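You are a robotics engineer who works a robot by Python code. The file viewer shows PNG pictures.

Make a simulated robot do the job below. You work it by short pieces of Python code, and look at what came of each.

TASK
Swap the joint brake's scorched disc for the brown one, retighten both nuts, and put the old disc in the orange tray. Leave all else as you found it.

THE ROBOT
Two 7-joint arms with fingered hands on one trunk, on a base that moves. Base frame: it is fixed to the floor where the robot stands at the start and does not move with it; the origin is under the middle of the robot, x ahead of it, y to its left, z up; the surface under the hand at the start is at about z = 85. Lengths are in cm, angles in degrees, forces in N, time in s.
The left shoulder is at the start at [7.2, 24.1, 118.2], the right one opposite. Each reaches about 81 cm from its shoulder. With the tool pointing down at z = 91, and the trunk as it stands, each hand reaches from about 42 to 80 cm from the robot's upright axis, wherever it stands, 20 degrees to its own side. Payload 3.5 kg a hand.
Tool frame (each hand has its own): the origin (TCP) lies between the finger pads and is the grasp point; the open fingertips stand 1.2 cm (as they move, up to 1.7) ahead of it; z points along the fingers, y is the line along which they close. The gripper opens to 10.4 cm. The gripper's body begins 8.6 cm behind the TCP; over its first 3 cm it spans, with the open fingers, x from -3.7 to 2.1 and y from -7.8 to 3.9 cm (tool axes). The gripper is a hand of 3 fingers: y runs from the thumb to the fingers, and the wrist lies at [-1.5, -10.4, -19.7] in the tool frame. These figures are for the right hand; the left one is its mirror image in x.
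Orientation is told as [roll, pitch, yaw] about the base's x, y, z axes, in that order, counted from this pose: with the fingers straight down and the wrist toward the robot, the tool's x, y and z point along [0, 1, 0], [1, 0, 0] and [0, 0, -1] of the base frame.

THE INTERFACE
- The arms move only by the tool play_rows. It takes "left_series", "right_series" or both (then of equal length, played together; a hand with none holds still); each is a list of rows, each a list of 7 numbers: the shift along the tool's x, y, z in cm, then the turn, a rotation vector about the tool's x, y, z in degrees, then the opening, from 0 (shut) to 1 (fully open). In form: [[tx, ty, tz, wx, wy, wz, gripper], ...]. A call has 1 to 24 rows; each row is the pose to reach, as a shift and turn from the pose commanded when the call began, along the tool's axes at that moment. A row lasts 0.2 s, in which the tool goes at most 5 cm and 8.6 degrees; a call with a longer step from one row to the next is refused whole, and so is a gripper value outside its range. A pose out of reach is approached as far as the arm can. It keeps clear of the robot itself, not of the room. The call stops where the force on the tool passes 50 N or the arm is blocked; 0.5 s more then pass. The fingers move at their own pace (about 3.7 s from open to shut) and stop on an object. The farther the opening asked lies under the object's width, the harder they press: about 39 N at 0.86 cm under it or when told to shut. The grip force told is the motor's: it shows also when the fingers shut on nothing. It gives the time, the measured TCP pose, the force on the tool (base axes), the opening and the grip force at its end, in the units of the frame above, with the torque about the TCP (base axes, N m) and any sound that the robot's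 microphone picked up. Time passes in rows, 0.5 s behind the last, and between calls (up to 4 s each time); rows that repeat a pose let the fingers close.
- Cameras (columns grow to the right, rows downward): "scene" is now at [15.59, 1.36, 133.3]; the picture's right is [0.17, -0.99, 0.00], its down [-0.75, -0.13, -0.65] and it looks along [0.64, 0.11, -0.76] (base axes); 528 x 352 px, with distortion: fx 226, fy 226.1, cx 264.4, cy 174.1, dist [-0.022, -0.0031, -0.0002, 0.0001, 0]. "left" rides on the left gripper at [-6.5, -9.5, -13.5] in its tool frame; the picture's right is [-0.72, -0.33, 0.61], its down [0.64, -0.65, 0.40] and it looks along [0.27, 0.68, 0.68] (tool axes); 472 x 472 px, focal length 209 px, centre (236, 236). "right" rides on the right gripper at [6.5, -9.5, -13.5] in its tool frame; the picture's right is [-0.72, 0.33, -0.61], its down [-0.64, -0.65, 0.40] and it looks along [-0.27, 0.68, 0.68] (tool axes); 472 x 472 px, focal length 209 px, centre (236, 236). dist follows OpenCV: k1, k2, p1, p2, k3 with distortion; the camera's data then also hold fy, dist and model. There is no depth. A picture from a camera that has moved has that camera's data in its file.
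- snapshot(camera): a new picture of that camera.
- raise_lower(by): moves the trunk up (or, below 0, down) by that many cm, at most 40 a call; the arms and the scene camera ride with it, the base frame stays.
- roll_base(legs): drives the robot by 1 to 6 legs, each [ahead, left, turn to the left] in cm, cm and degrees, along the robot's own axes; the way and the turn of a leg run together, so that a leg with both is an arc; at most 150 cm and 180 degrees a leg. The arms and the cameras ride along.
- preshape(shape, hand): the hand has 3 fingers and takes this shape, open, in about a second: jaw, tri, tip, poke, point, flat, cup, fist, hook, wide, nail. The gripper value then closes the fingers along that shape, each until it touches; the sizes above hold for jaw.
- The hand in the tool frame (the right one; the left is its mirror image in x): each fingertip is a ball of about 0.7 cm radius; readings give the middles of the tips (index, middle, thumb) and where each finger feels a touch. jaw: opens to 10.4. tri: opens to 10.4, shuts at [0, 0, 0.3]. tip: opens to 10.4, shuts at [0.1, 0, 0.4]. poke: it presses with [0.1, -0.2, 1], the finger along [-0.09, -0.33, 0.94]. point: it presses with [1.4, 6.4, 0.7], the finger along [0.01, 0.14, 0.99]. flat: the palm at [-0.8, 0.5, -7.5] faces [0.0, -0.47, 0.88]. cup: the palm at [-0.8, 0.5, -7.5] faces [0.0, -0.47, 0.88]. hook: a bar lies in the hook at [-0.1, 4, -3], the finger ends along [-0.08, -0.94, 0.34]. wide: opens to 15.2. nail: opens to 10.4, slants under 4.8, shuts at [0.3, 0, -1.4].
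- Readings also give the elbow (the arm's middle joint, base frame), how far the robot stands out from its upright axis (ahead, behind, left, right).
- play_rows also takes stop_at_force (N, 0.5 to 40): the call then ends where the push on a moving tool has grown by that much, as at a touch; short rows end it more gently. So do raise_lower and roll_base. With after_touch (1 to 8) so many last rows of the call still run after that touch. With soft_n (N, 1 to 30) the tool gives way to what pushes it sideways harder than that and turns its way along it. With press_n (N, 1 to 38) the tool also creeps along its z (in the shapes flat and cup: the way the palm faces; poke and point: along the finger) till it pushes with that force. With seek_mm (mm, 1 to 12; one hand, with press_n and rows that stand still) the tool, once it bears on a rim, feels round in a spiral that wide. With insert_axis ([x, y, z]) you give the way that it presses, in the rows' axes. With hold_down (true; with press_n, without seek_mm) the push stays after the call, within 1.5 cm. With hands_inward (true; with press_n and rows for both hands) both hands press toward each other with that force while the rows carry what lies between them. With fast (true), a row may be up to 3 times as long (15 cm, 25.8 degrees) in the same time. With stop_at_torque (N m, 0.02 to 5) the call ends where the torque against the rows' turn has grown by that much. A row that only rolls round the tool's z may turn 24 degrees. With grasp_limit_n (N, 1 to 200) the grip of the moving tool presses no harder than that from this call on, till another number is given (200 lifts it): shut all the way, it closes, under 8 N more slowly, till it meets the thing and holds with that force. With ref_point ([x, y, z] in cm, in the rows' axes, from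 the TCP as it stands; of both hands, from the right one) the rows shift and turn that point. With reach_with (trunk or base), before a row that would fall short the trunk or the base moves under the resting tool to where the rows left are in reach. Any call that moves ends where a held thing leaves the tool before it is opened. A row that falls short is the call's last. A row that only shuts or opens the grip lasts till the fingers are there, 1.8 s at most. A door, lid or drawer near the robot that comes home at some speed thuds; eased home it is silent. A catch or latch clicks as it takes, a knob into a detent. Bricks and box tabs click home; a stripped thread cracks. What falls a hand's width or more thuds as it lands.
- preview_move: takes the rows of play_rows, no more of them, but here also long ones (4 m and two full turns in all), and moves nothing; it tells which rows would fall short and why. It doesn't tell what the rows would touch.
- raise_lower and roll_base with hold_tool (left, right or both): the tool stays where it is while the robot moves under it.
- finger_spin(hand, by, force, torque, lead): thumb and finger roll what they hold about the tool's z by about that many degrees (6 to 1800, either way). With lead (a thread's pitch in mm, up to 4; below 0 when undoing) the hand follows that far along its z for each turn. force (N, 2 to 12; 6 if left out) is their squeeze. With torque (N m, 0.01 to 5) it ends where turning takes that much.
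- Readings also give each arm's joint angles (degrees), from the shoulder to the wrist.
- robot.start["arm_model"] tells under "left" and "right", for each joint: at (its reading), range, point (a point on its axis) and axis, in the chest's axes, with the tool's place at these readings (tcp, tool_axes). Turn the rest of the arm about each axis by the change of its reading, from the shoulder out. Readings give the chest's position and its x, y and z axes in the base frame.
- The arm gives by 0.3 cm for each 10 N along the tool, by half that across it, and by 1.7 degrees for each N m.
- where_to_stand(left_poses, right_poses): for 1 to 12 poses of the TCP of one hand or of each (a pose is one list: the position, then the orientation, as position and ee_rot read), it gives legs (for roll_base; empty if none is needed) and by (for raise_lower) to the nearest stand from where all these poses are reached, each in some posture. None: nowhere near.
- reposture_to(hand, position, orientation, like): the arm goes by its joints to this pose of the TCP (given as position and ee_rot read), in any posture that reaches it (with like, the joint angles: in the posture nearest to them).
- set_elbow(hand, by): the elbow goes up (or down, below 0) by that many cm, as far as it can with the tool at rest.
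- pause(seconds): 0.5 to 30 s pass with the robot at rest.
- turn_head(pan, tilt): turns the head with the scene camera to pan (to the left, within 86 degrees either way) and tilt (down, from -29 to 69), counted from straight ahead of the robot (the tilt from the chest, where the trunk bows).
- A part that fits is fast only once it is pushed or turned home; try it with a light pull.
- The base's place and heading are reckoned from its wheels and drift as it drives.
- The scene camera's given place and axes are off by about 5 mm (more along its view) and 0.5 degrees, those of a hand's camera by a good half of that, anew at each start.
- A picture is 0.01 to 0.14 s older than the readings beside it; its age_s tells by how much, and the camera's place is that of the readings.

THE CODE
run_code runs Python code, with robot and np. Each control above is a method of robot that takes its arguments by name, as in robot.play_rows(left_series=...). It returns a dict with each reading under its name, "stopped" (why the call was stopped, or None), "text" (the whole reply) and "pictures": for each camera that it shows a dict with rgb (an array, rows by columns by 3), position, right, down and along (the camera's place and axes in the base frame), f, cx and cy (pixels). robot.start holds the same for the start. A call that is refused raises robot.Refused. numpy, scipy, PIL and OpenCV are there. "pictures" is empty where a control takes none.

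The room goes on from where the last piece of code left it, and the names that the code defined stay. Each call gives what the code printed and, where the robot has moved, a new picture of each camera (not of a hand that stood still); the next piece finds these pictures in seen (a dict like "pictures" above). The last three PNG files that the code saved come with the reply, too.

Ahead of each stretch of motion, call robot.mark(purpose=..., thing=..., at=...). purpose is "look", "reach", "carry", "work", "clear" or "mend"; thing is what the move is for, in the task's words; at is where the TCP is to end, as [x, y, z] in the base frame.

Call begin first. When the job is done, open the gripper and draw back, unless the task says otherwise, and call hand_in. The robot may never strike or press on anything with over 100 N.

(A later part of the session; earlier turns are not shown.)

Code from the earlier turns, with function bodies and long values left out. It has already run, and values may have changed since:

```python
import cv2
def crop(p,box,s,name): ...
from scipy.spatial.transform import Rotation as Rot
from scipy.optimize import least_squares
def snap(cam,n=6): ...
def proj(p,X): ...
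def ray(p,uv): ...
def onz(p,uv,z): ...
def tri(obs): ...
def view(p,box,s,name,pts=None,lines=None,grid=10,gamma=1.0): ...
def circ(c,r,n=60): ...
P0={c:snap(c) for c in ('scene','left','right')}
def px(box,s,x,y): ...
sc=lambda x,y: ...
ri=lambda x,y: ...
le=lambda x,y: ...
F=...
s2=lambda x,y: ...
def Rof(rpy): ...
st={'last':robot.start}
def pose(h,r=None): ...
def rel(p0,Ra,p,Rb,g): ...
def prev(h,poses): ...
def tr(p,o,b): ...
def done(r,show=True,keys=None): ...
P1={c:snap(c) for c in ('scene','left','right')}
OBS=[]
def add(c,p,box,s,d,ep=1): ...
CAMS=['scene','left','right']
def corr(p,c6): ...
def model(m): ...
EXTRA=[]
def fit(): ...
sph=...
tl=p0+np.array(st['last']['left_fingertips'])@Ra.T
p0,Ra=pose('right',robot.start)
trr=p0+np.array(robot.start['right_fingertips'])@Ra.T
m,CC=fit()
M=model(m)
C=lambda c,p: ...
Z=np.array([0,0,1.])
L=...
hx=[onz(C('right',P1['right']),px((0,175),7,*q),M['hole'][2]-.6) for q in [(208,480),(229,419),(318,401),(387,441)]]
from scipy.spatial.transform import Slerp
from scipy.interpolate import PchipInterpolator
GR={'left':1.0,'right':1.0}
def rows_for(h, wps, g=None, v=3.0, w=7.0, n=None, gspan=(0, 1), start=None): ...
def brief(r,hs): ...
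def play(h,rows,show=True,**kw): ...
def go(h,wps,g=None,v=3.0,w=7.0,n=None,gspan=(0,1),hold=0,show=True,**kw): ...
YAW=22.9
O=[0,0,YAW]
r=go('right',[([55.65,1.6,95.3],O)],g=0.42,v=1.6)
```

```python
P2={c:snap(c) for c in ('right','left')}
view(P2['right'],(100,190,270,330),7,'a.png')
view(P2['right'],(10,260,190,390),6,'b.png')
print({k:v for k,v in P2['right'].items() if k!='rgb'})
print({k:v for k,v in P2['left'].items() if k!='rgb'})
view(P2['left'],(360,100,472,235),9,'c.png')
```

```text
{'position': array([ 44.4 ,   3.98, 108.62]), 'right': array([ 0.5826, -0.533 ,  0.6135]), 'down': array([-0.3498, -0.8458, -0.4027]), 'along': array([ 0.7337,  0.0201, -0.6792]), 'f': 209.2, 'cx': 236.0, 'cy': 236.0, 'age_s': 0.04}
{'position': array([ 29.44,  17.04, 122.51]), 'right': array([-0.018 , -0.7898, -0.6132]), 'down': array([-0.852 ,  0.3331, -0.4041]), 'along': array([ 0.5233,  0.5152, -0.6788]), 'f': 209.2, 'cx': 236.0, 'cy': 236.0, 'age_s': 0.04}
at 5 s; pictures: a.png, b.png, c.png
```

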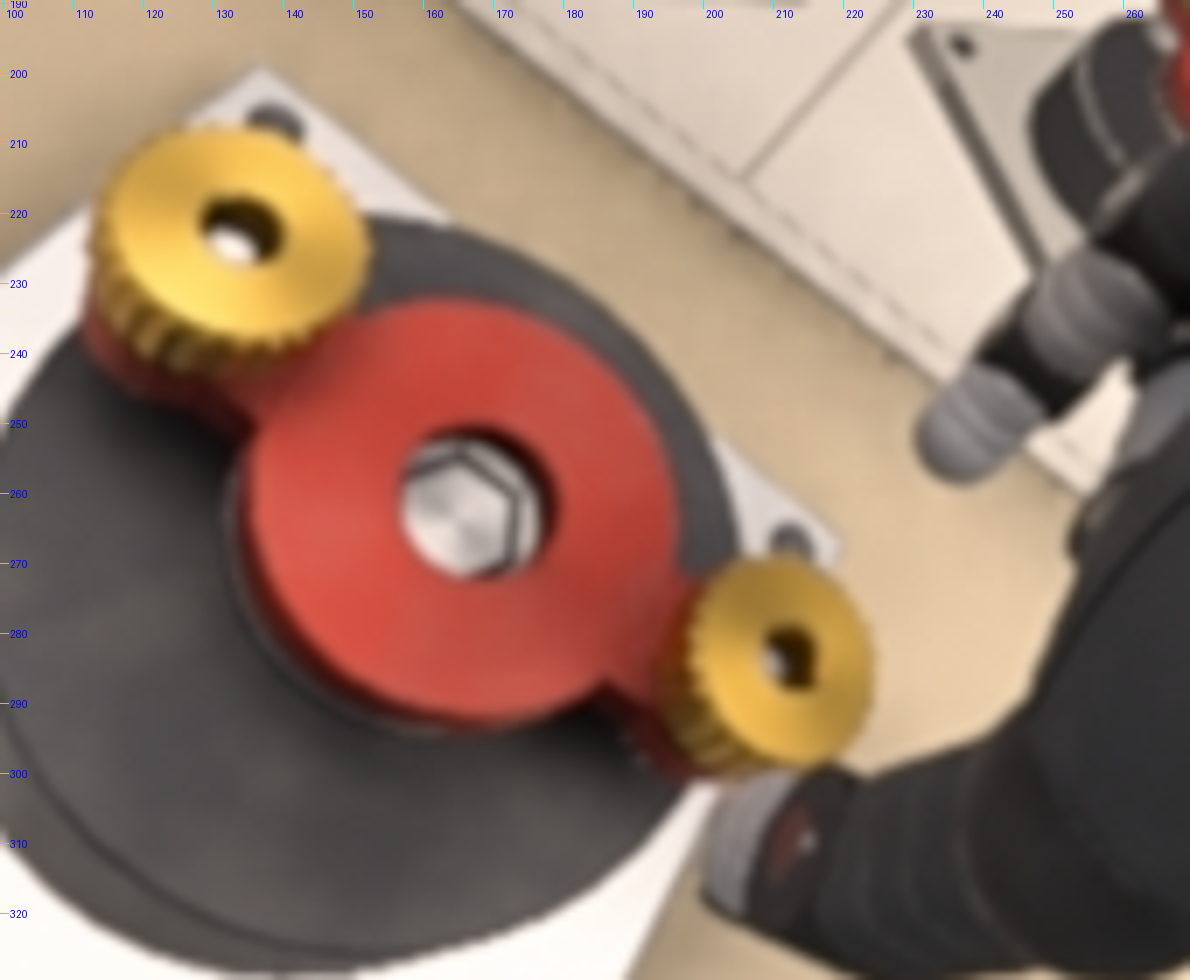

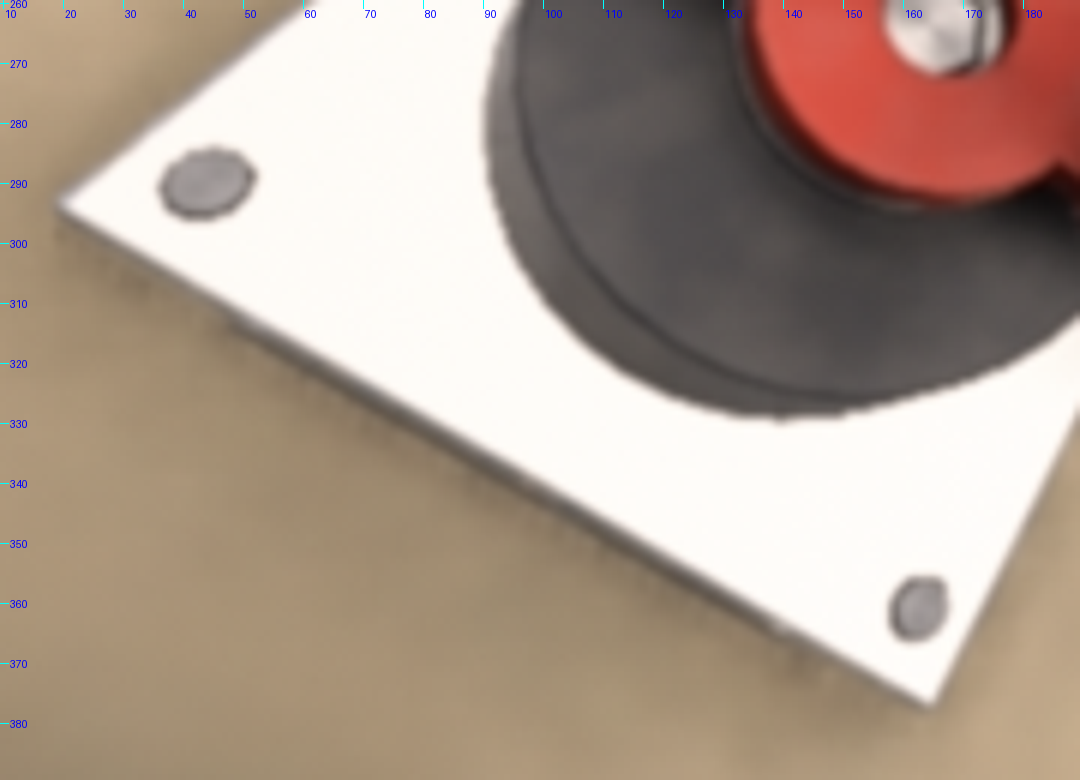

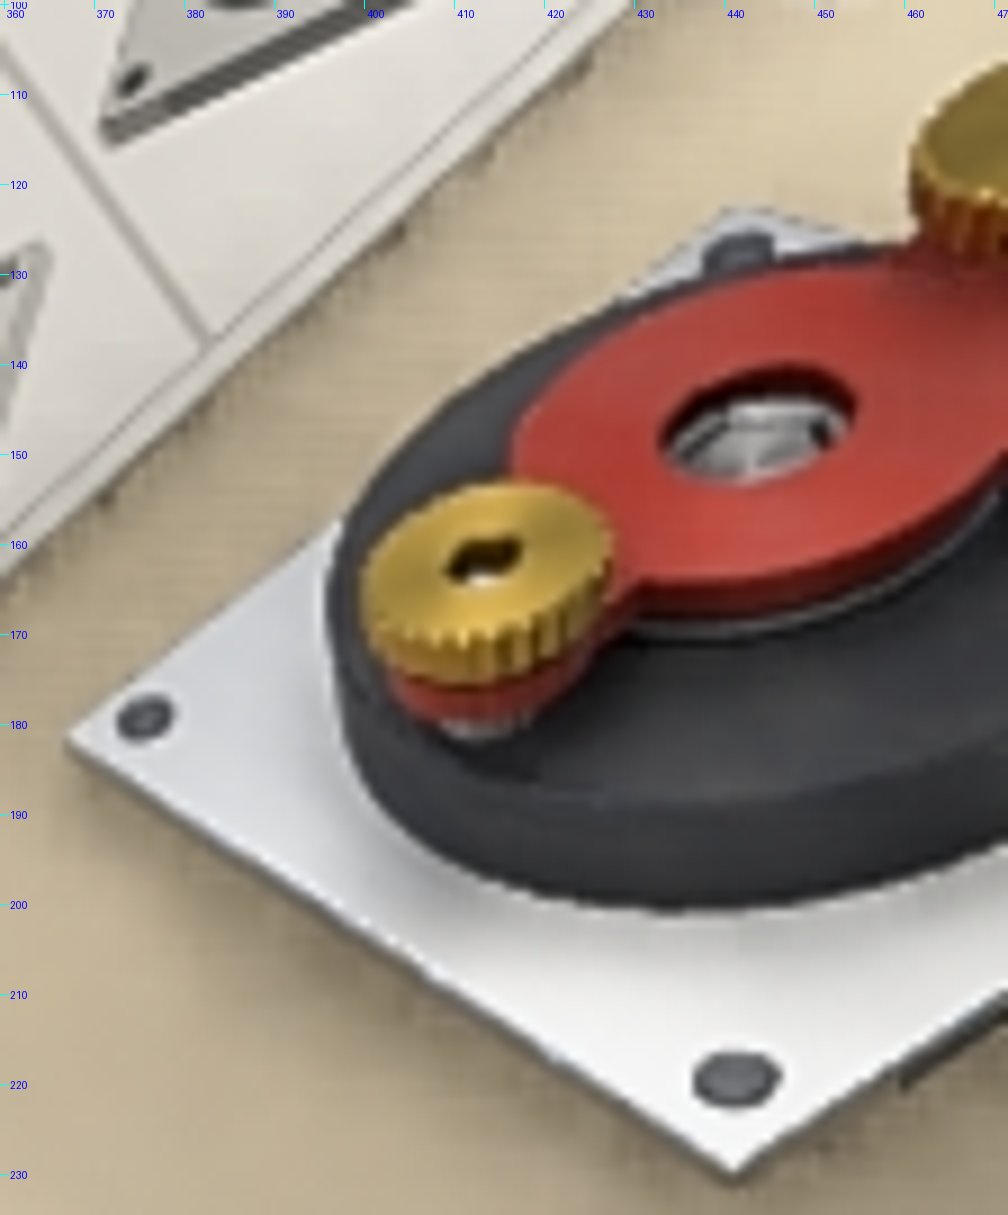

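```python
add('right',P2['right'],(100,190),7,dict(nutL=(241,231),nutR=(790,657),hole=(480,501),cFL=(262,62)))
add('right',P2['right'],(10,260),6,dict(sNL=(208,184),sNR=(919,609),cNL=(56,203),cNR=(933,707)))
p0,Ra=pose('right'); t_=p0+np.array(st['last']['right_fingertips'])@Ra.T
EXTRA.append(('right',P2['right'],t_[0],px((100,190),7,963,437),.5))
m,CC=fit(); M=model(m); print({k:M[k].round(2) for k in('nutL','nutR','hole')})
pc=C('right',P2['right'])
for k,q in dict(nutL=(241,231),nutR=(790,657),hole=(480,501)).items(): print(k,onz(pc,px((100,190),7,*q),M[k][2]).round(2))
L=[circ(M['nutR'],1.4),circ(M['nutR']-1.0*Z,1.4),circ(M['nutL'],1.4),circ(M['nutL']-1.0*Z,1.4),circ(M['hole'],2.8),circ(M['hole']-.55*Z,2.8),circ(M['hole'],1.0),circ(M['nutR'],.42),circ(M['nutL'],.42),circ(M['hole']-2.1*Z,5.2)]
view(pc,(100,190,270,330),7,'a.png',lines=L+[sph(pc,X,.62) for X in t_],gamma=.7)
```

```text
cost 66.14129327755134 114
model [53.98  5.54 22.88  5.9  85.98  6.93 85.76  4.2  92.75 91.08]
sd    [0.14 0.04 0.13 0.02 0.19 0.03 0.19 0.02 0.17 0.17]
scene [-0.18  0.42  0.01 -0.45 -0.06 -0.05] [0.22 0.22 0.17 0.22 0.22 0.17]
left [ 0.04  0.05  0.06 -0.27  0.01 -0.19] [0.06 0.06 0.14 0.14 0.12 0.1 ]
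right [ 0.19  0.04 -0.01 -0.3  -0.04 -0.09] [0.05 0.05 0.16 0.12 0.1  0.1 ]
odo [ 0.05 -0.03 -0.33]
{'nutL': array([52.35,  9.41, 92.75]), 'nutR': array([55.61,  1.67, 92.75]), 'hole': array([53.98,  5.54, 91.08])}
nutL [52.34  9.36 92.75]
nutR [55.61  1.65 92.75]
hole [53.98  5.5  91.08]
at 5 s; pictures: a.png
```

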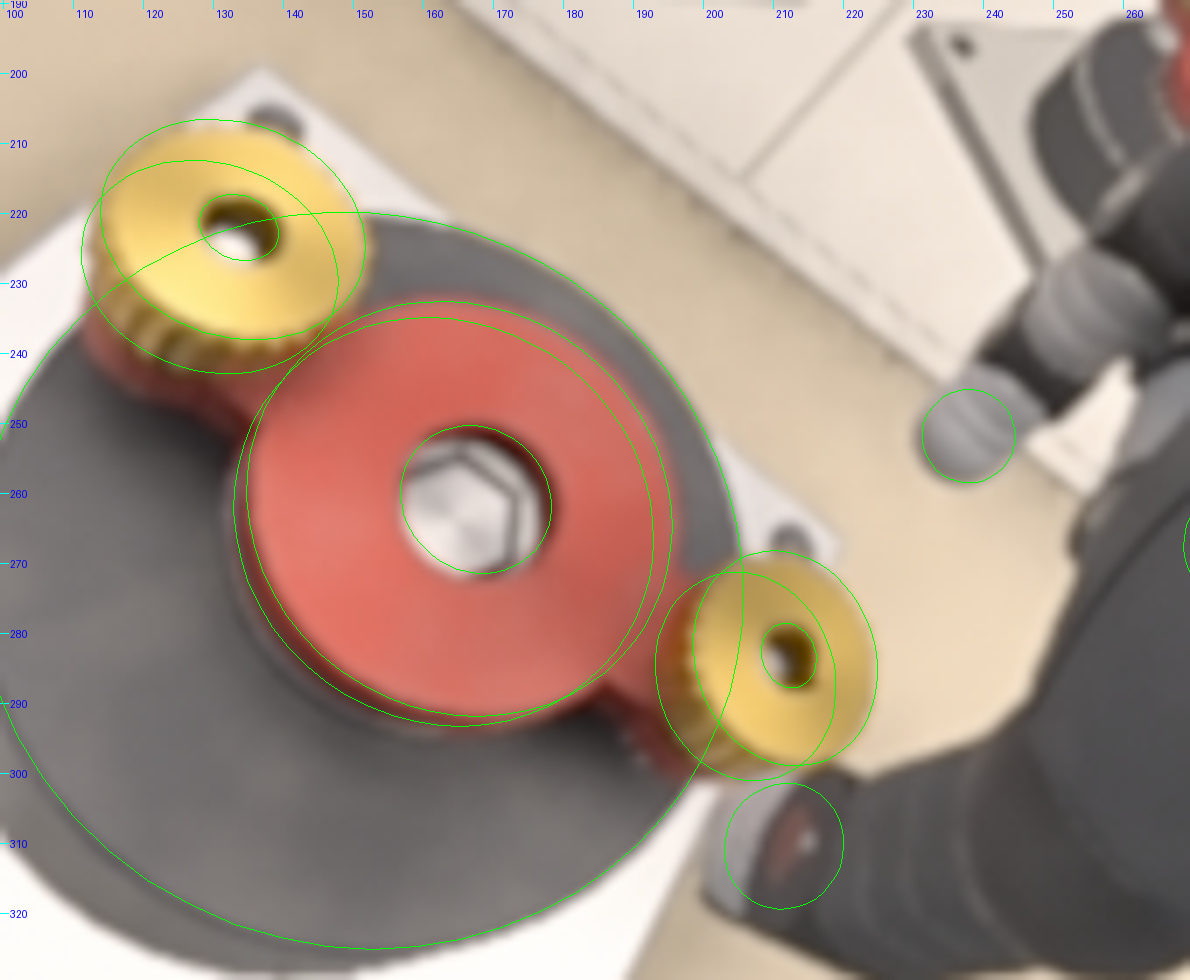

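```python
fw=np.array([np.cos(np.radians(YAW)),np.sin(np.radians(YAW)),0]); lf=np.array([-fw[1],fw[0],0])
NR=np.array([55.61,1.66,0]); NL=np.array([52.35,9.39,0]); CT=np.array([53.98,5.52,0])
r=go('right',[(NR+.08*fw+92.58*Z,O)],g=0.35,v=0.9,stop_at_force=5)
robot.mark(purpose='work',thing='right nut (undo)',at=list(NR+93.4*Z))
r=done(robot.finger_spin(hand='right',by=-360,lead=-1.5),False); brief(r,['right'])
P3=snap('right'); pc=C('right',P3)
view(pc,(110,170,290,320),6,'a.png',lines=L)
```

```text
time: 7.0
right_position: [55.58, 1.81, 92.53]
right_ee_rot: [0.0, 0.0, 22.5]
right_ft_force: [0.1, -0.2, 0.6]
right_moment: [0.02, 0.0, 0.03]
right_opening: 3.69
right_finger_force: 0.1
right_shape: tip
right_fingertips: [[0.01, 2.6, 0.3], [-0.9, -0.34, -4.67], [-0.05, -2.64, 0.29]]
right_joint angles: [56.4, 20.5, -54.5, 115.1, 21.4, -103.9, 60.1]
right_elbow: [46.89, -28.75, 100.19]
right joints allow a turn about the tool's z of: [20.0, -220.0]
--
time: 30.6
right_position: [55.39, 1.67, 92.72]
right_ee_rot: [0.0, -0.2, -157.3]
right_ft_force: [0.4, 0.3, 0.8]
right_mean force: [-0.07, 0.11, -0.06]
right_moment: [-0.02, -0.01, -0.01]
right_opening: 3.65
right_finger_force: 0.0
right_shape: tip
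right_fingertips: [[0.03, 2.74, 0.4], [-0.96, -0.48, -4.85], [0.03, -2.73, 0.29]]
right_joint angles: [90.2, 1.9, -85.3, 42.5, 107.2, -114.4, -134.0]
right_elbow: [49.64, -16.69, 114.35]
fingers rolled: -360.0
strokes: 3
--
at 31 s; pictures: scene, right, a.png
```

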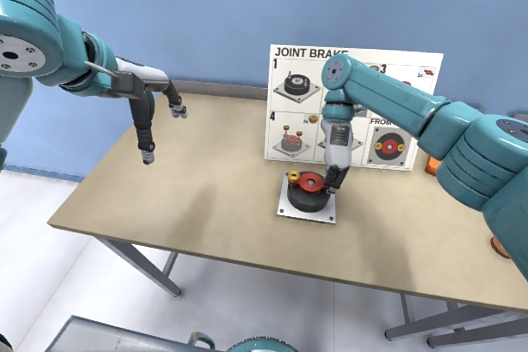

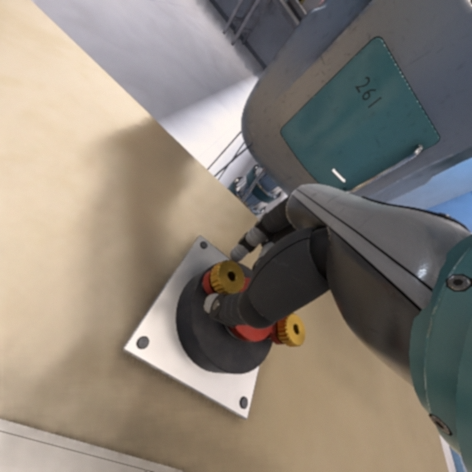

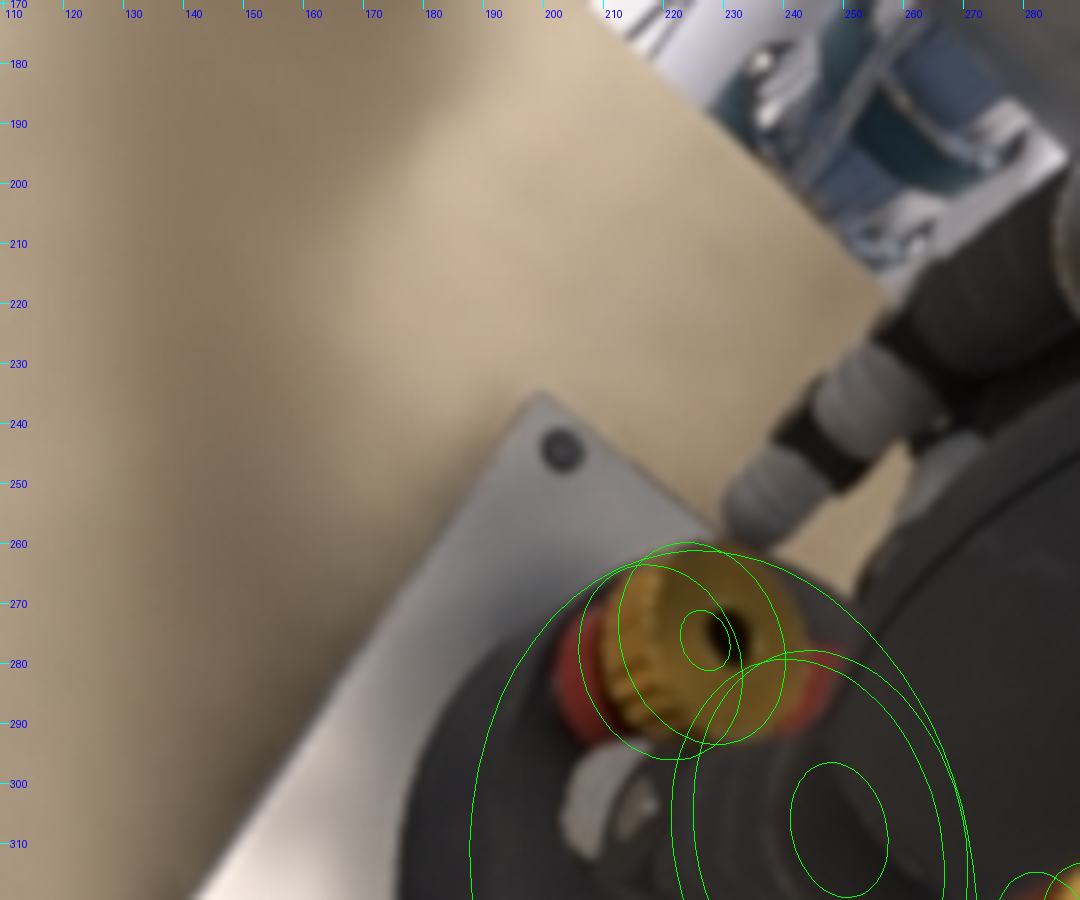

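```python
view(P3,(115,310,315,425),6,'a.png',gamma=.7)
view(P3,(190,225,270,305),12,'b.png',gamma=.55)
PL=snap('left'); view(PL,(380,80,472,200),9,'c.png')
print(r.keys())
```

```text
dict_keys(['stopped', 'text', 'time', 'left_position', 'left_ee_rot', 'left_ft_force', 'left_mean force', 'left_moment', 'left_opening', 'left_finger_force', 'left_shape', 'left_fingertips', 'left_joint angles', 'left_elbow', 'right_position', 'right_ee_rot', 'right_ft_force', 'right_mean force', 'right_moment', 'right_opening', 'right_finger_force', 'right_shape', 'right_fingertips', 'right_joint angles', 'right_elbow', 'trunk travel left (down, up)', 'robot x, y, heading', 'stands out', 'chest position', 'chest axes', 'head pan, tilt', 'fingers rolled', 'strokes', 'pictures'])
at 31 s; pictures: a.png, b.png, c.png
```

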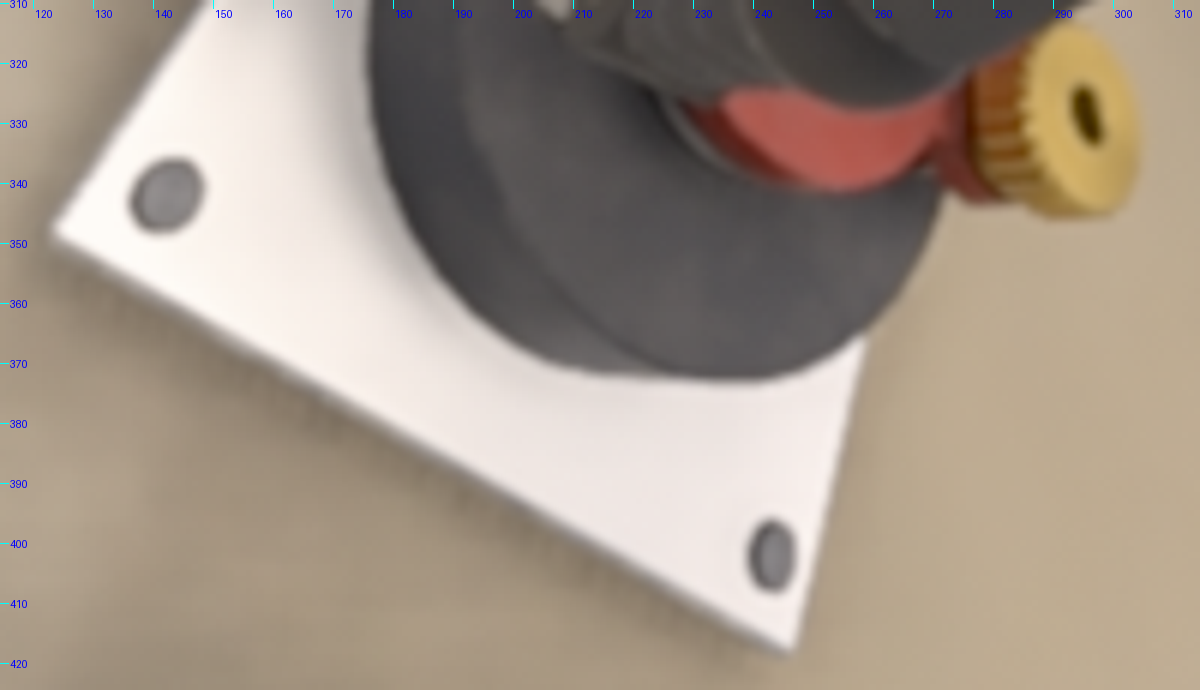

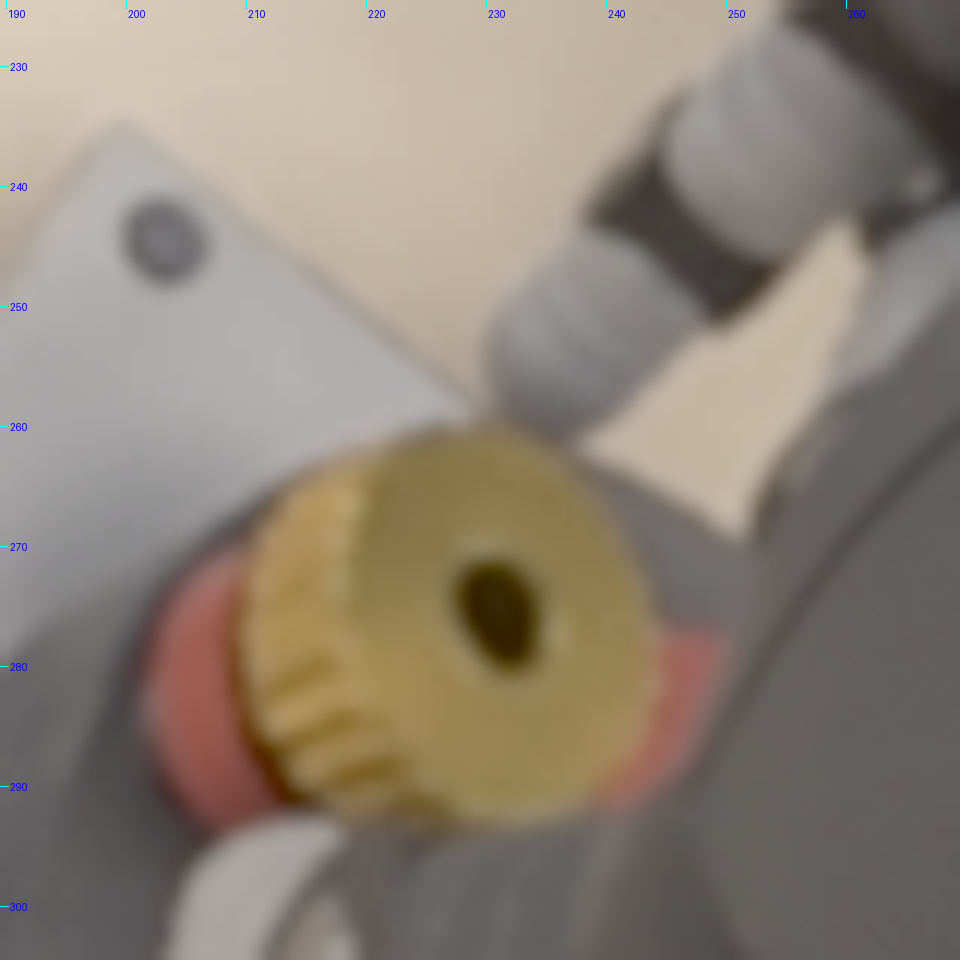

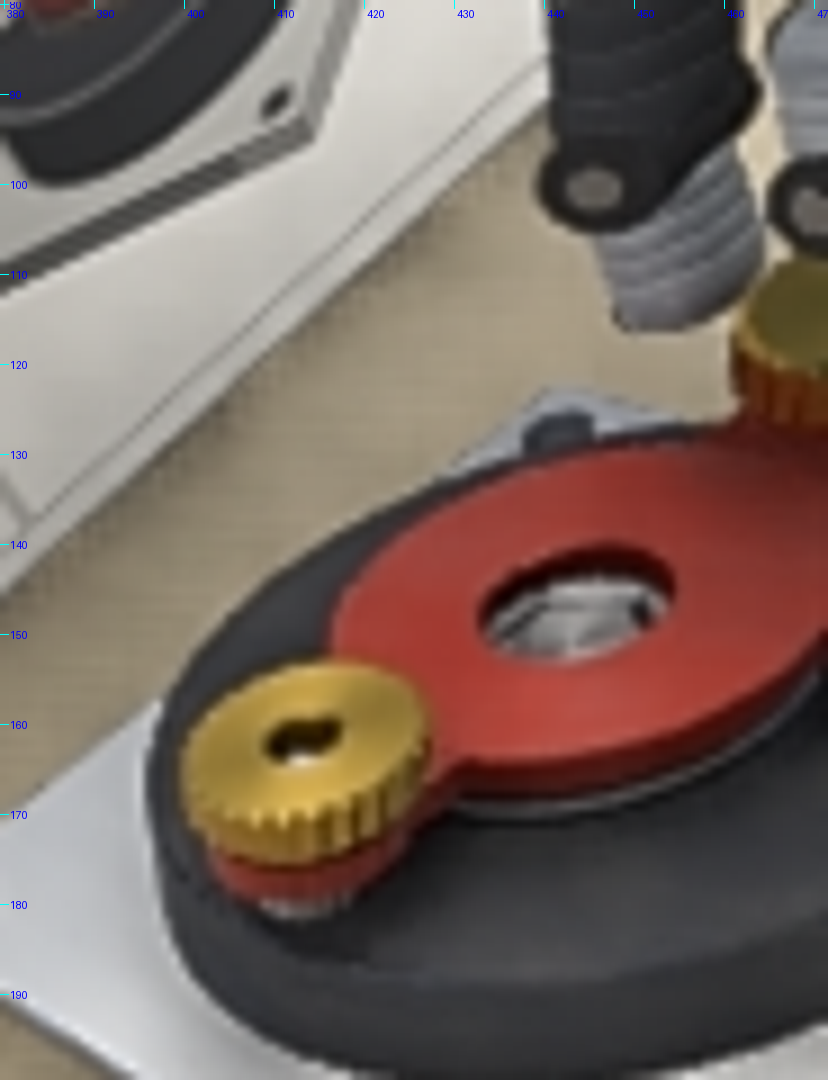

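```python
add('right',P3,(115,310),6,dict(sFR=(167,196),sFL=(772,556),cFR=(49,229),cFL=(795,654),nutL=(1087,116)))
add('right',P3,(190,225),12,dict(sNR=(165,243),cNR=(121,119)))
m,CC=fit(); M=model(m); print({k:M[k].round(2) for k in('nutL','nutR','hole')})
def local(c,p,obs):
    # refine this picture's camera pose on known brake points
    pc=C(c,p)
    f=lambda x:np.r_[np.concatenate([(proj(corr(pc,x),X)[0]-uv)/.3 for X,uv in obs]),x/[.1,.1,.1,.15,.15,.15]]
    s=least_squares(f,np.zeros(6)); print('local',s.x.round(2),round(2*s.cost,1)); return corr(pc,s.x)
pc=local('right',P3,[(M[k],uv) for c,e,p,k,uv in OBS if p is P3])
def zon(pc,xy,uv):
    s=least_squares(lambda z:proj(pc,[xy[0],xy[1],z[0]])[0]-uv,[92.]); return s.x[0].round(2),s.fun.round(1)
print(zon(pc,M['nutR'],px((190,225),12,498,616)))
```

```text
cost 80.76324861157435 128
model [53.88  5.58 22.84  5.88 86.16  6.9  85.97  4.19 92.9  91.24]
sd    [0.03 0.02 0.12 0.01 0.06 0.01 0.07 0.01 0.05 0.06]
scene [-0.23  0.39  0.06 -0.42 -0.05 -0.03] [0.22 0.22 0.16 0.22 0.22 0.16]
left [ 0.04  0.07  0.05 -0.22  0.01 -0.21] [0.06 0.06 0.1  0.14 0.12 0.09]
right [ 0.18  0.02 -0.11 -0.28 -0.07 -0.  ] [0.04 0.04 0.04 0.1  0.1  0.09]
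odo [ 0.07 -0.06 -0.32]
{'nutL': array([52.25,  9.44, 92.9 ]), 'nutR': array([55.5 ,  1.72, 92.9 ]), 'hole': array([53.88,  5.58, 91.24])}
local [-0.01  0.03  0.01  0.06 -0.05  0.05] 17.4
(np.float64(92.99), array([-0.2, -0.5]))
at 31 s; pictures: none, as the robot has not moved
```

```python
NR=M['nutR']*[1,1,0]; NL=M['nutL']*[1,1,0]; CT=M['hole']*[1,1,0]
r=done(robot.finger_spin(hand='right',by=-1800,lead=-1.25),False); brief(r,['right'])
P4=snap('right'); pc=C('right',P4)
view(pc,(150,200,310,350),6,'a.png',gamma=.7,lines=[circ(M['nutR'],1.4),circ(M['nutR'],.4)])
```

```text
time: 99.3
right_position: [55.37, 1.73, 92.98]
right_ee_rot: [-0.4, -0.1, -137.6]
right_ft_force: [-0.2, 0.1, 0.1]
right_mean force: [0.26, -0.39, -0.03]
right_moment: [0.01, 0.0, -0.01]
right_opening: 3.28
right_finger_force: 0.0
right_shape: tip
right_fingertips: [[-0.03, 2.42, 0.39], [-0.92, -0.48, -4.89], [0.01, -2.44, 0.25]]
right_joint angles: [95.6, -3.2, -100.5, 40.0, 112.2, -115.2, -154.0]
right_elbow: [48.72, -14.44, 116.6]
fingers rolled: -920.0
strokes: 6
--
at 99 s; pictures: scene, right, a.png
```

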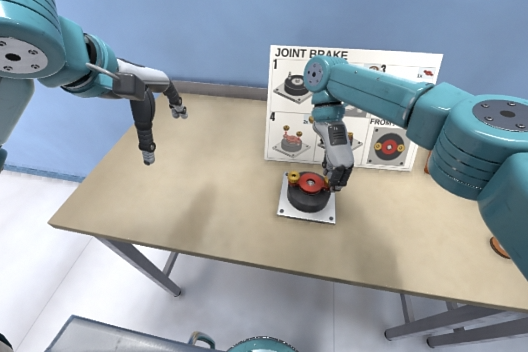

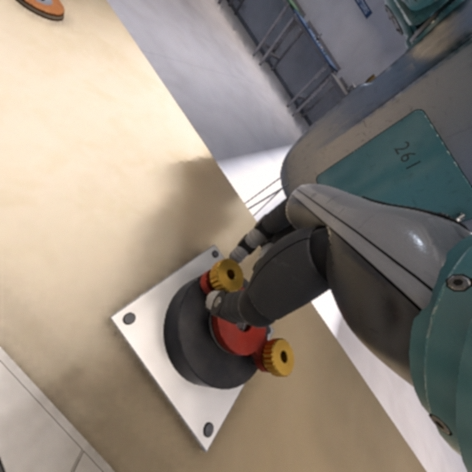

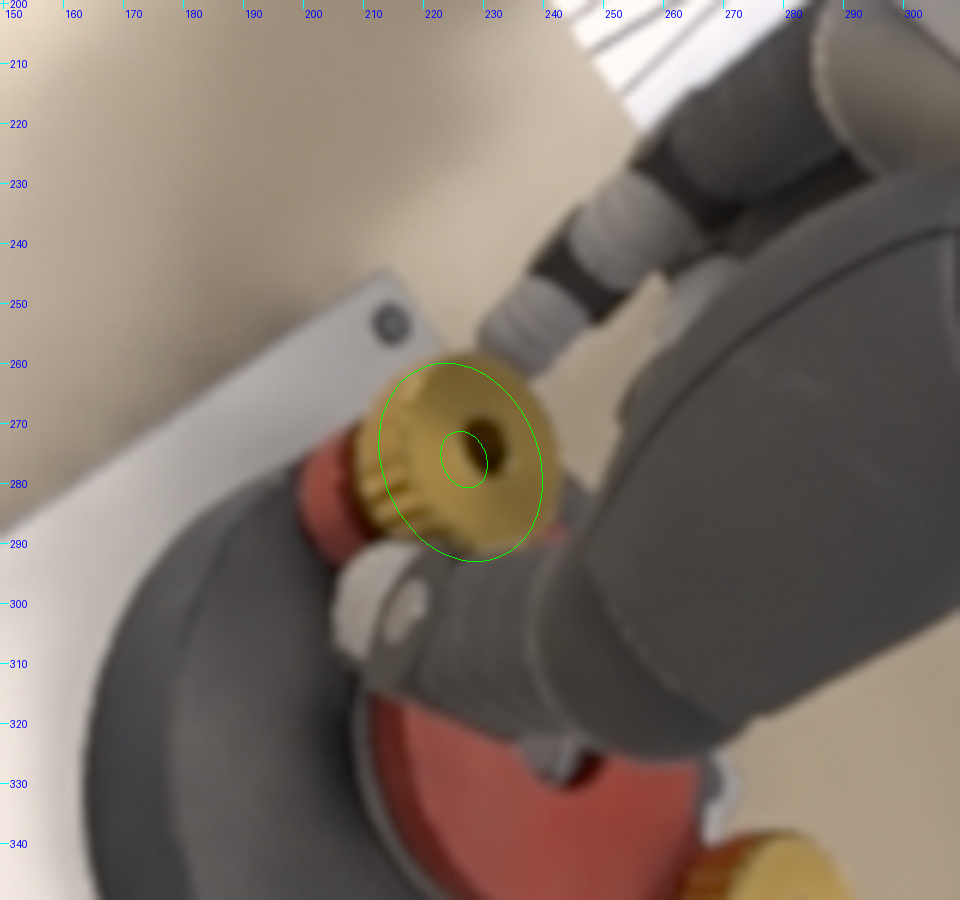

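```python
print(r['stopped']); print(r['text'][-500:])
def blob(p,X,pc,rad=0.75):
    # centre of a dark screw head near predicted place
    u=proj(pc,X)[0]; ring=proj(pc,circ(X,rad)); g=p['rgb'].mean(2)
    for _ in range(3):
        mask=np.zeros(g.shape,np.uint8); cv2.fillPoly(mask,[np.round((ring-proj(pc,X)[0]+u)*16).astype(np.int32)],1,shift=4)
        ys,xs=np.nonzero(mask)
        if len(xs)<10: return None
        v=g[ys,xs]; hi=np.percentile(v,80); lo=np.percentile(v,25); w=np.clip((hi-v)/(hi-lo+1e-6),0,1); w[w<.25]=0
        u=np.array([(xs*w).sum(),(ys*w).sum()])/w.sum()
    return u
ob=[(M[k],blob(P4,M[k],pc)) for k in('sNR','sFR','sFL')]
print([(o[1]-proj(pc,o[0])[0]).round(2) for o in ob])
pl=local('right',P4,ob)
print(zon(pl,NR,px((150,200),6,485,446)))
```

```text
None
ht_fingertips: [[-0.03, 2.42, 0.39], [-0.92, -0.48, -4.89], [0.01, -2.44, 0.25]]
right_joint angles: [95.6, -3.2, -100.5, 40.0, 112.2, -115.2, -154.0]
right_elbow: [48.72, -14.44, 116.6]
trunk travel left (down, up): [-28.1, 47.3]
robot x, y, heading: [6.64, -11.17, 22.9]
stands out: [65.3, 24.0, 53.9, 29.6]
chest position: [11.45, -8.72, 118.84]
chest axes: [[0.9104, 0.3884, -0.1425], [-0.3924, 0.9198, 0.0], [0.1311, 0.0559, 0.9898]]
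head pan, tilt: [9.8, 49.3]
fingers rolled: -920.0
strokes: 6
[array([-0.02, -0.42]), array([ 0.44, -0.9 ]), array([ 0.07, -0.72])]
local [-0.01  0.05 -0.02  0.01 -0.01 -0.04] 1.3
(np.float64(93.36), array([0. , 0.1]))
at 99 s; pictures: none, as the robot has not moved
```

```python
r=done(robot.finger_spin(hand='right',by=-1080,lead=-1.25),False); brief(r,['right']); print(r['stopped'])
P4=snap('right'); pc=C('right',P4)
view(pc,(150,200,310,350),6,'a.png',gamma=.7,lines=[circ(M['nutR'],1.4),circ(M['nutR'],.4)])
```

```text
time: 132.7
right_position: [55.34, 1.63, 93.55]
right_ee_rot: [-0.8, -0.3, -137.3]
right_ft_force: [-0.1, -0.7, -0.9]
right_moment: [-0.01, 0.01, -0.02]
right_opening: 2.17
right_finger_force: 8.6
right_shape: tip
right_fingertips: [[0.02, 1.72, 0.43], [-0.89, -0.23, -5.84], [0.12, -2.12, 0.31]]
right_touch: [[-0.01, 1.31, 0.37], -, [0.08, -1.59, 0.23]]
right_joint angles: [96.3, -2.7, -101.0, 40.8, 113.3, -115.2, -154.1]
right_elbow: [48.35, -14.95, 117.04]
fingers rolled: -300.0
strokes: 4
stopped: it has come off its thread and is still held
--
it has come off its thread and is still held
at 133 s; pictures: scene, right, a.png
```

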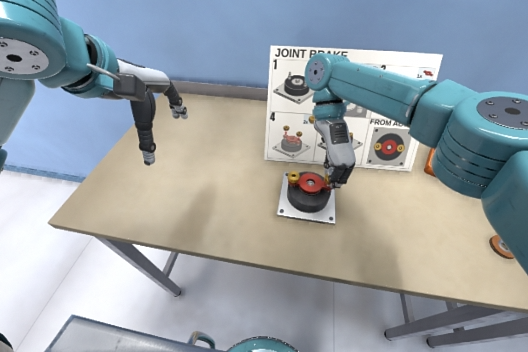

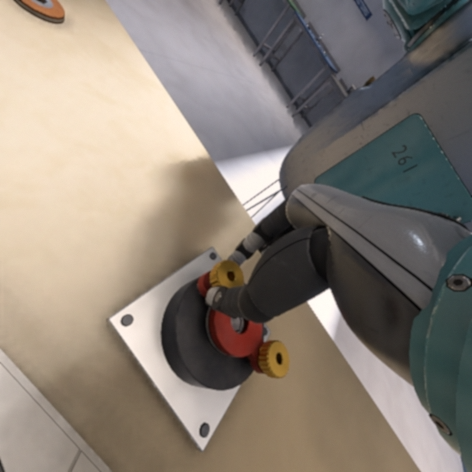

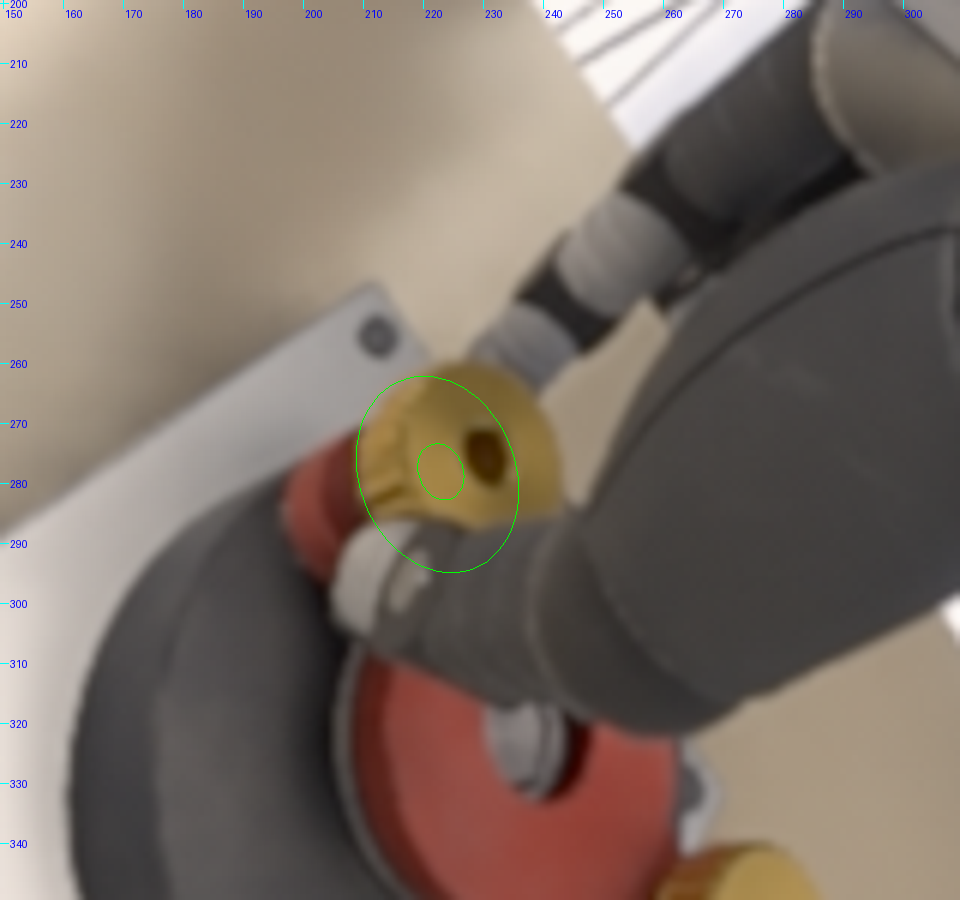

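```python
ob=[(M[k],blob(P4,M[k],pc)) for k in('sNR','sFR','sFL')]; pl=local('right',P4,ob)
print('nut top',zon(pl,NR,px((150,200),6,485,457)))
SR=CT-12.5*lf-1*fw
robot.mark(purpose='carry',thing='right nut (to the bench)',at=list(SR+86.2*Z))
GR['right']=0.0
p0,Ra=pose('right')
rows=rows_for('right',[(p0+1.2*Z,[0,0,221]),(p0+3.0*Z,[0,0,212]),(SR+4*lf+95.5*Z,[0,0,160]),(SR+91*Z,[0,0,120]),(SR+87.6*Z,[0,0,105])],v=1.3,w=7.3,n=24)
print(robot.preview_move(right_series=rows)['text'])
a=np.array(rows); print(np.round(np.linalg.norm(np.diff(np.r_[np.zeros((1,7)),a][:,3:6],axis=0),axis=1),1)); print(a[:6].round(2))
r=play('right',rows,grasp_limit_n=8)
```

```text
local [-0.05 -0.01 -0.06  0.02 -0.05 -0.01] 1.0
nut top (np.float64(93.8), array([-0.1, -0.3]))
every row is in reach
right fingertips at the last pose, as now bent (base frame): [[57.4, -4.7, 87.2], [58.8, -6.3, 93.5], [58.3, -8.4, 87.3]]
[0.8 1.  3.6 4.1 4.9 5.5 5.8 6.1 6.3 6.5 6.6 6.7 6.7 6.6 6.5 6.3 6.1 5.8
 5.5 4.3 3.7 3.3 2.8 2.3]
[[-1.000e-02  0.000e+00 -5.300e-01  1.400e-01  3.500e-01  7.500e-01
   0.000e+00]
 [-2.000e-02  1.000e-02 -1.170e+00  3.000e-01  7.800e-01  1.660e+00
   0.000e+00]
 [-3.000e-02  1.000e-02 -2.080e+00  3.400e-01  7.900e-01  5.270e+00
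   0.000e+00]
 [-4.000e-02  2.000e-02 -2.930e+00  3.700e-01  7.700e-01  9.410e+00
   0.000e+00]
 [-1.000e-02  4.000e-02 -2.990e+00  4.000e-01  7.600e-01  1.435e+01
   0.000e+00]
 [ 1.600e-01  1.400e-01 -2.960e+00  4.400e-01  7.400e-01  1.984e+01
   0.000e+00]]
time: 137.9
right_position: [58.0, -6.43, 87.62]
right_ee_rot: [-0.1, 0.0, 105.1]
right_ft_force: [0.2, 0.3, -0.6]
right_moment: [0.01, 0.02, -0.03]
right_opening: 2.22
right_finger_force: 8.4
right_shape: tip
right_fingertips: [[0.02, 1.72, 0.43], [-0.89, -0.23, -5.84], [0.12, -2.12, 0.31]]
right_touch: [[-0.03, 1.3, 0.43], -, [0.1, -1.63, 0.39]]
right_joint angles: [94.8, 47.7, -106.6, 95.7, 114.5, -42.7, -49.4]
right_elbow: [51.13, -40.19, 116.36]
right joints allow a turn about the tool's z of: [20.0, -140.0]
--
at 138 s; pictures: scene, right
```

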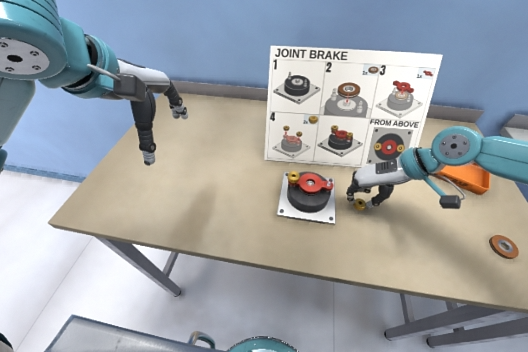

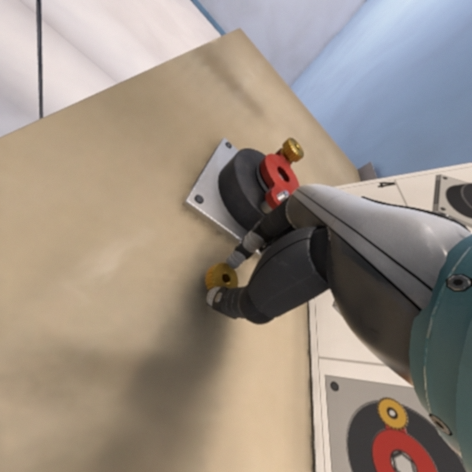

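```python
P5={c:snap(c) for c in('right','scene')}; pc=C('right',P5['right'])
p0,Ra=pose('right')
top=p0+Ra@[0.03,-0.15,-0.25]
view(pc,(180,225,280,325),9,'a.png',gamma=.6,lines=[circ(top,1.4),circ(top,.4),circ(top-1.1*Z,1.4)])
view(pc,(180,125,320,245),8,'b.png',gamma=.7)
view(P5['scene'],(270,150,400,230),9,'c.png',gamma=.8)
```

```text
at 138 s; pictures: a.png, b.png, c.png
```

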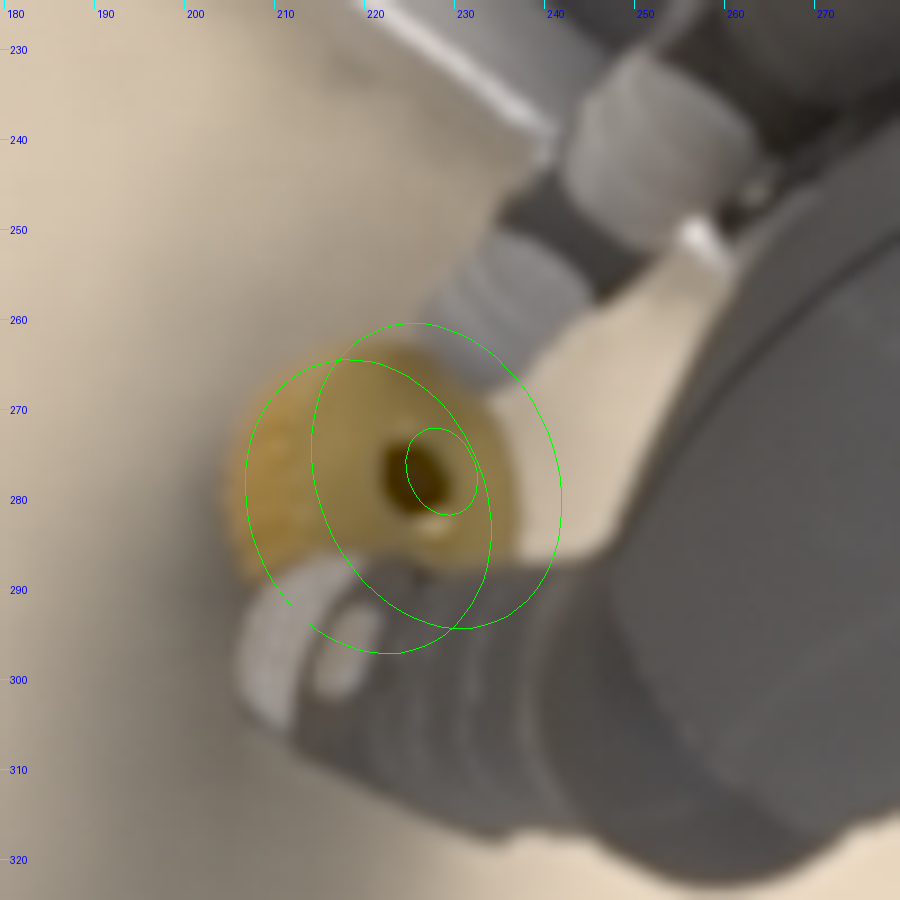

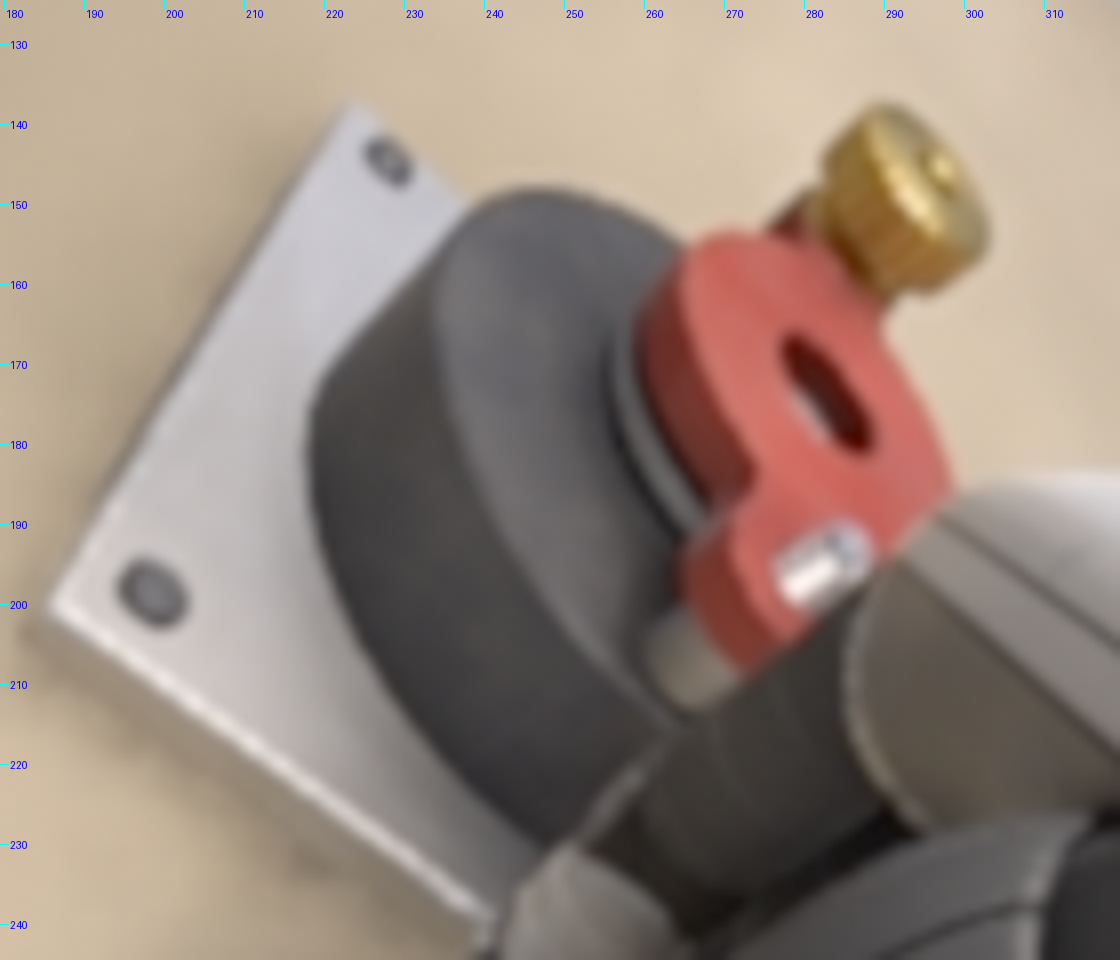

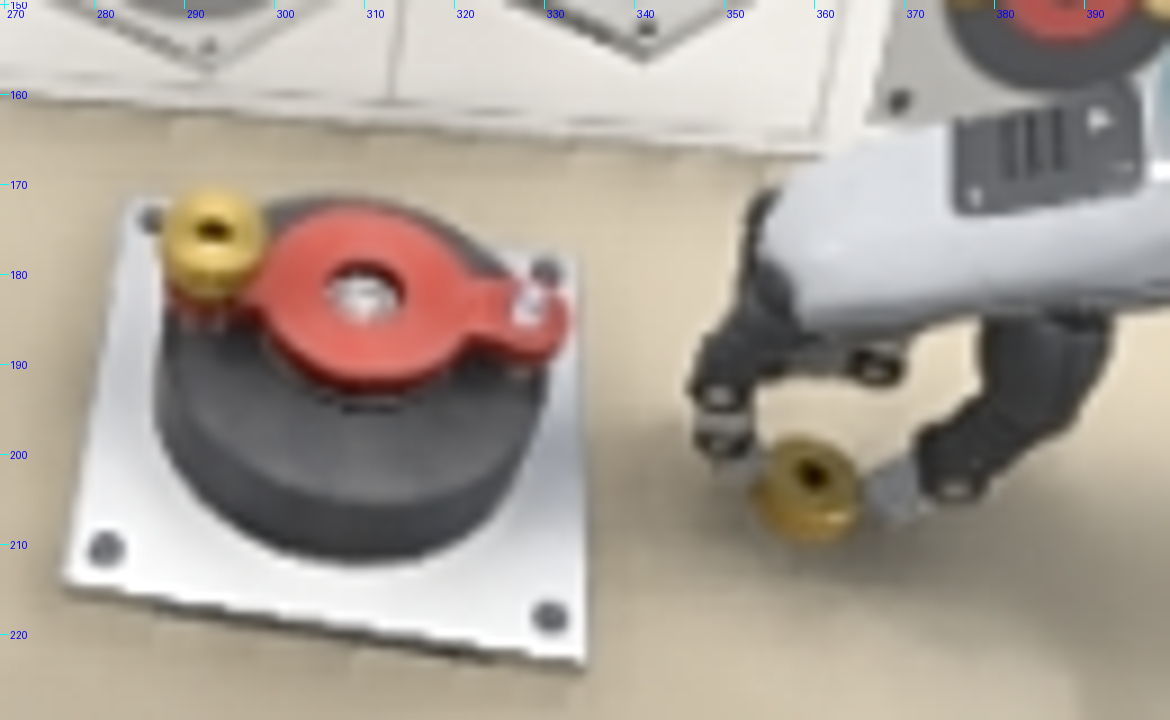

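```python
p0,Ra=pose('right')
r=play('right',[[0,0,.2*i,0,0,0,0] for i in range(1,11)],stop_at_force=1.5)
P6={c:snap(c) for c in('right','scene')}; pc=C('right',P6['right'])
p0,Ra=pose('right')
top=p0+Ra@[0.03,-0.15,0.2]
view(pc,(180,225,280,325),9,'a.png',gamma=.6,lines=[circ(top,1.4),circ(top,.4),circ(top-1.1*Z,1.4)])
view(P6['scene'],(320,170,400,230),12,'c.png',gamma=.8)
```

```text
time: 139.4
right_position: [57.78, -6.28, 86.89]
right_ee_rot: [-0.1, -0.1, 105.3]
right_ft_force: [0.1, -0.1, -0.5]
right_moment: [0.01, -0.01, 0.0]
right_opening: 2.24
right_finger_force: 7.9
right_shape: tip
right_fingertips: [[0.02, 1.72, 0.43], [-0.89, -0.23, -5.84], [0.12, -2.12, 0.31]]
right_touch: [[0.0, 1.37, 0.39], -, [0.11, -1.54, 0.38]]
right_joint angles: [93.8, 47.5, -106.4, 95.1, 114.2, -42.3, -50.0]
right_elbow: [51.24, -40.2, 115.89]
right joints allow a turn about the tool's z of: [20.0, -140.0]
stopped in row 5 (right hand): the force on the tool changed by as much as was asked; the commanded pose now lies on the row's line, as far along as the tool got
--
at 139 s; pictures: scene, right, a.png, c.png
```

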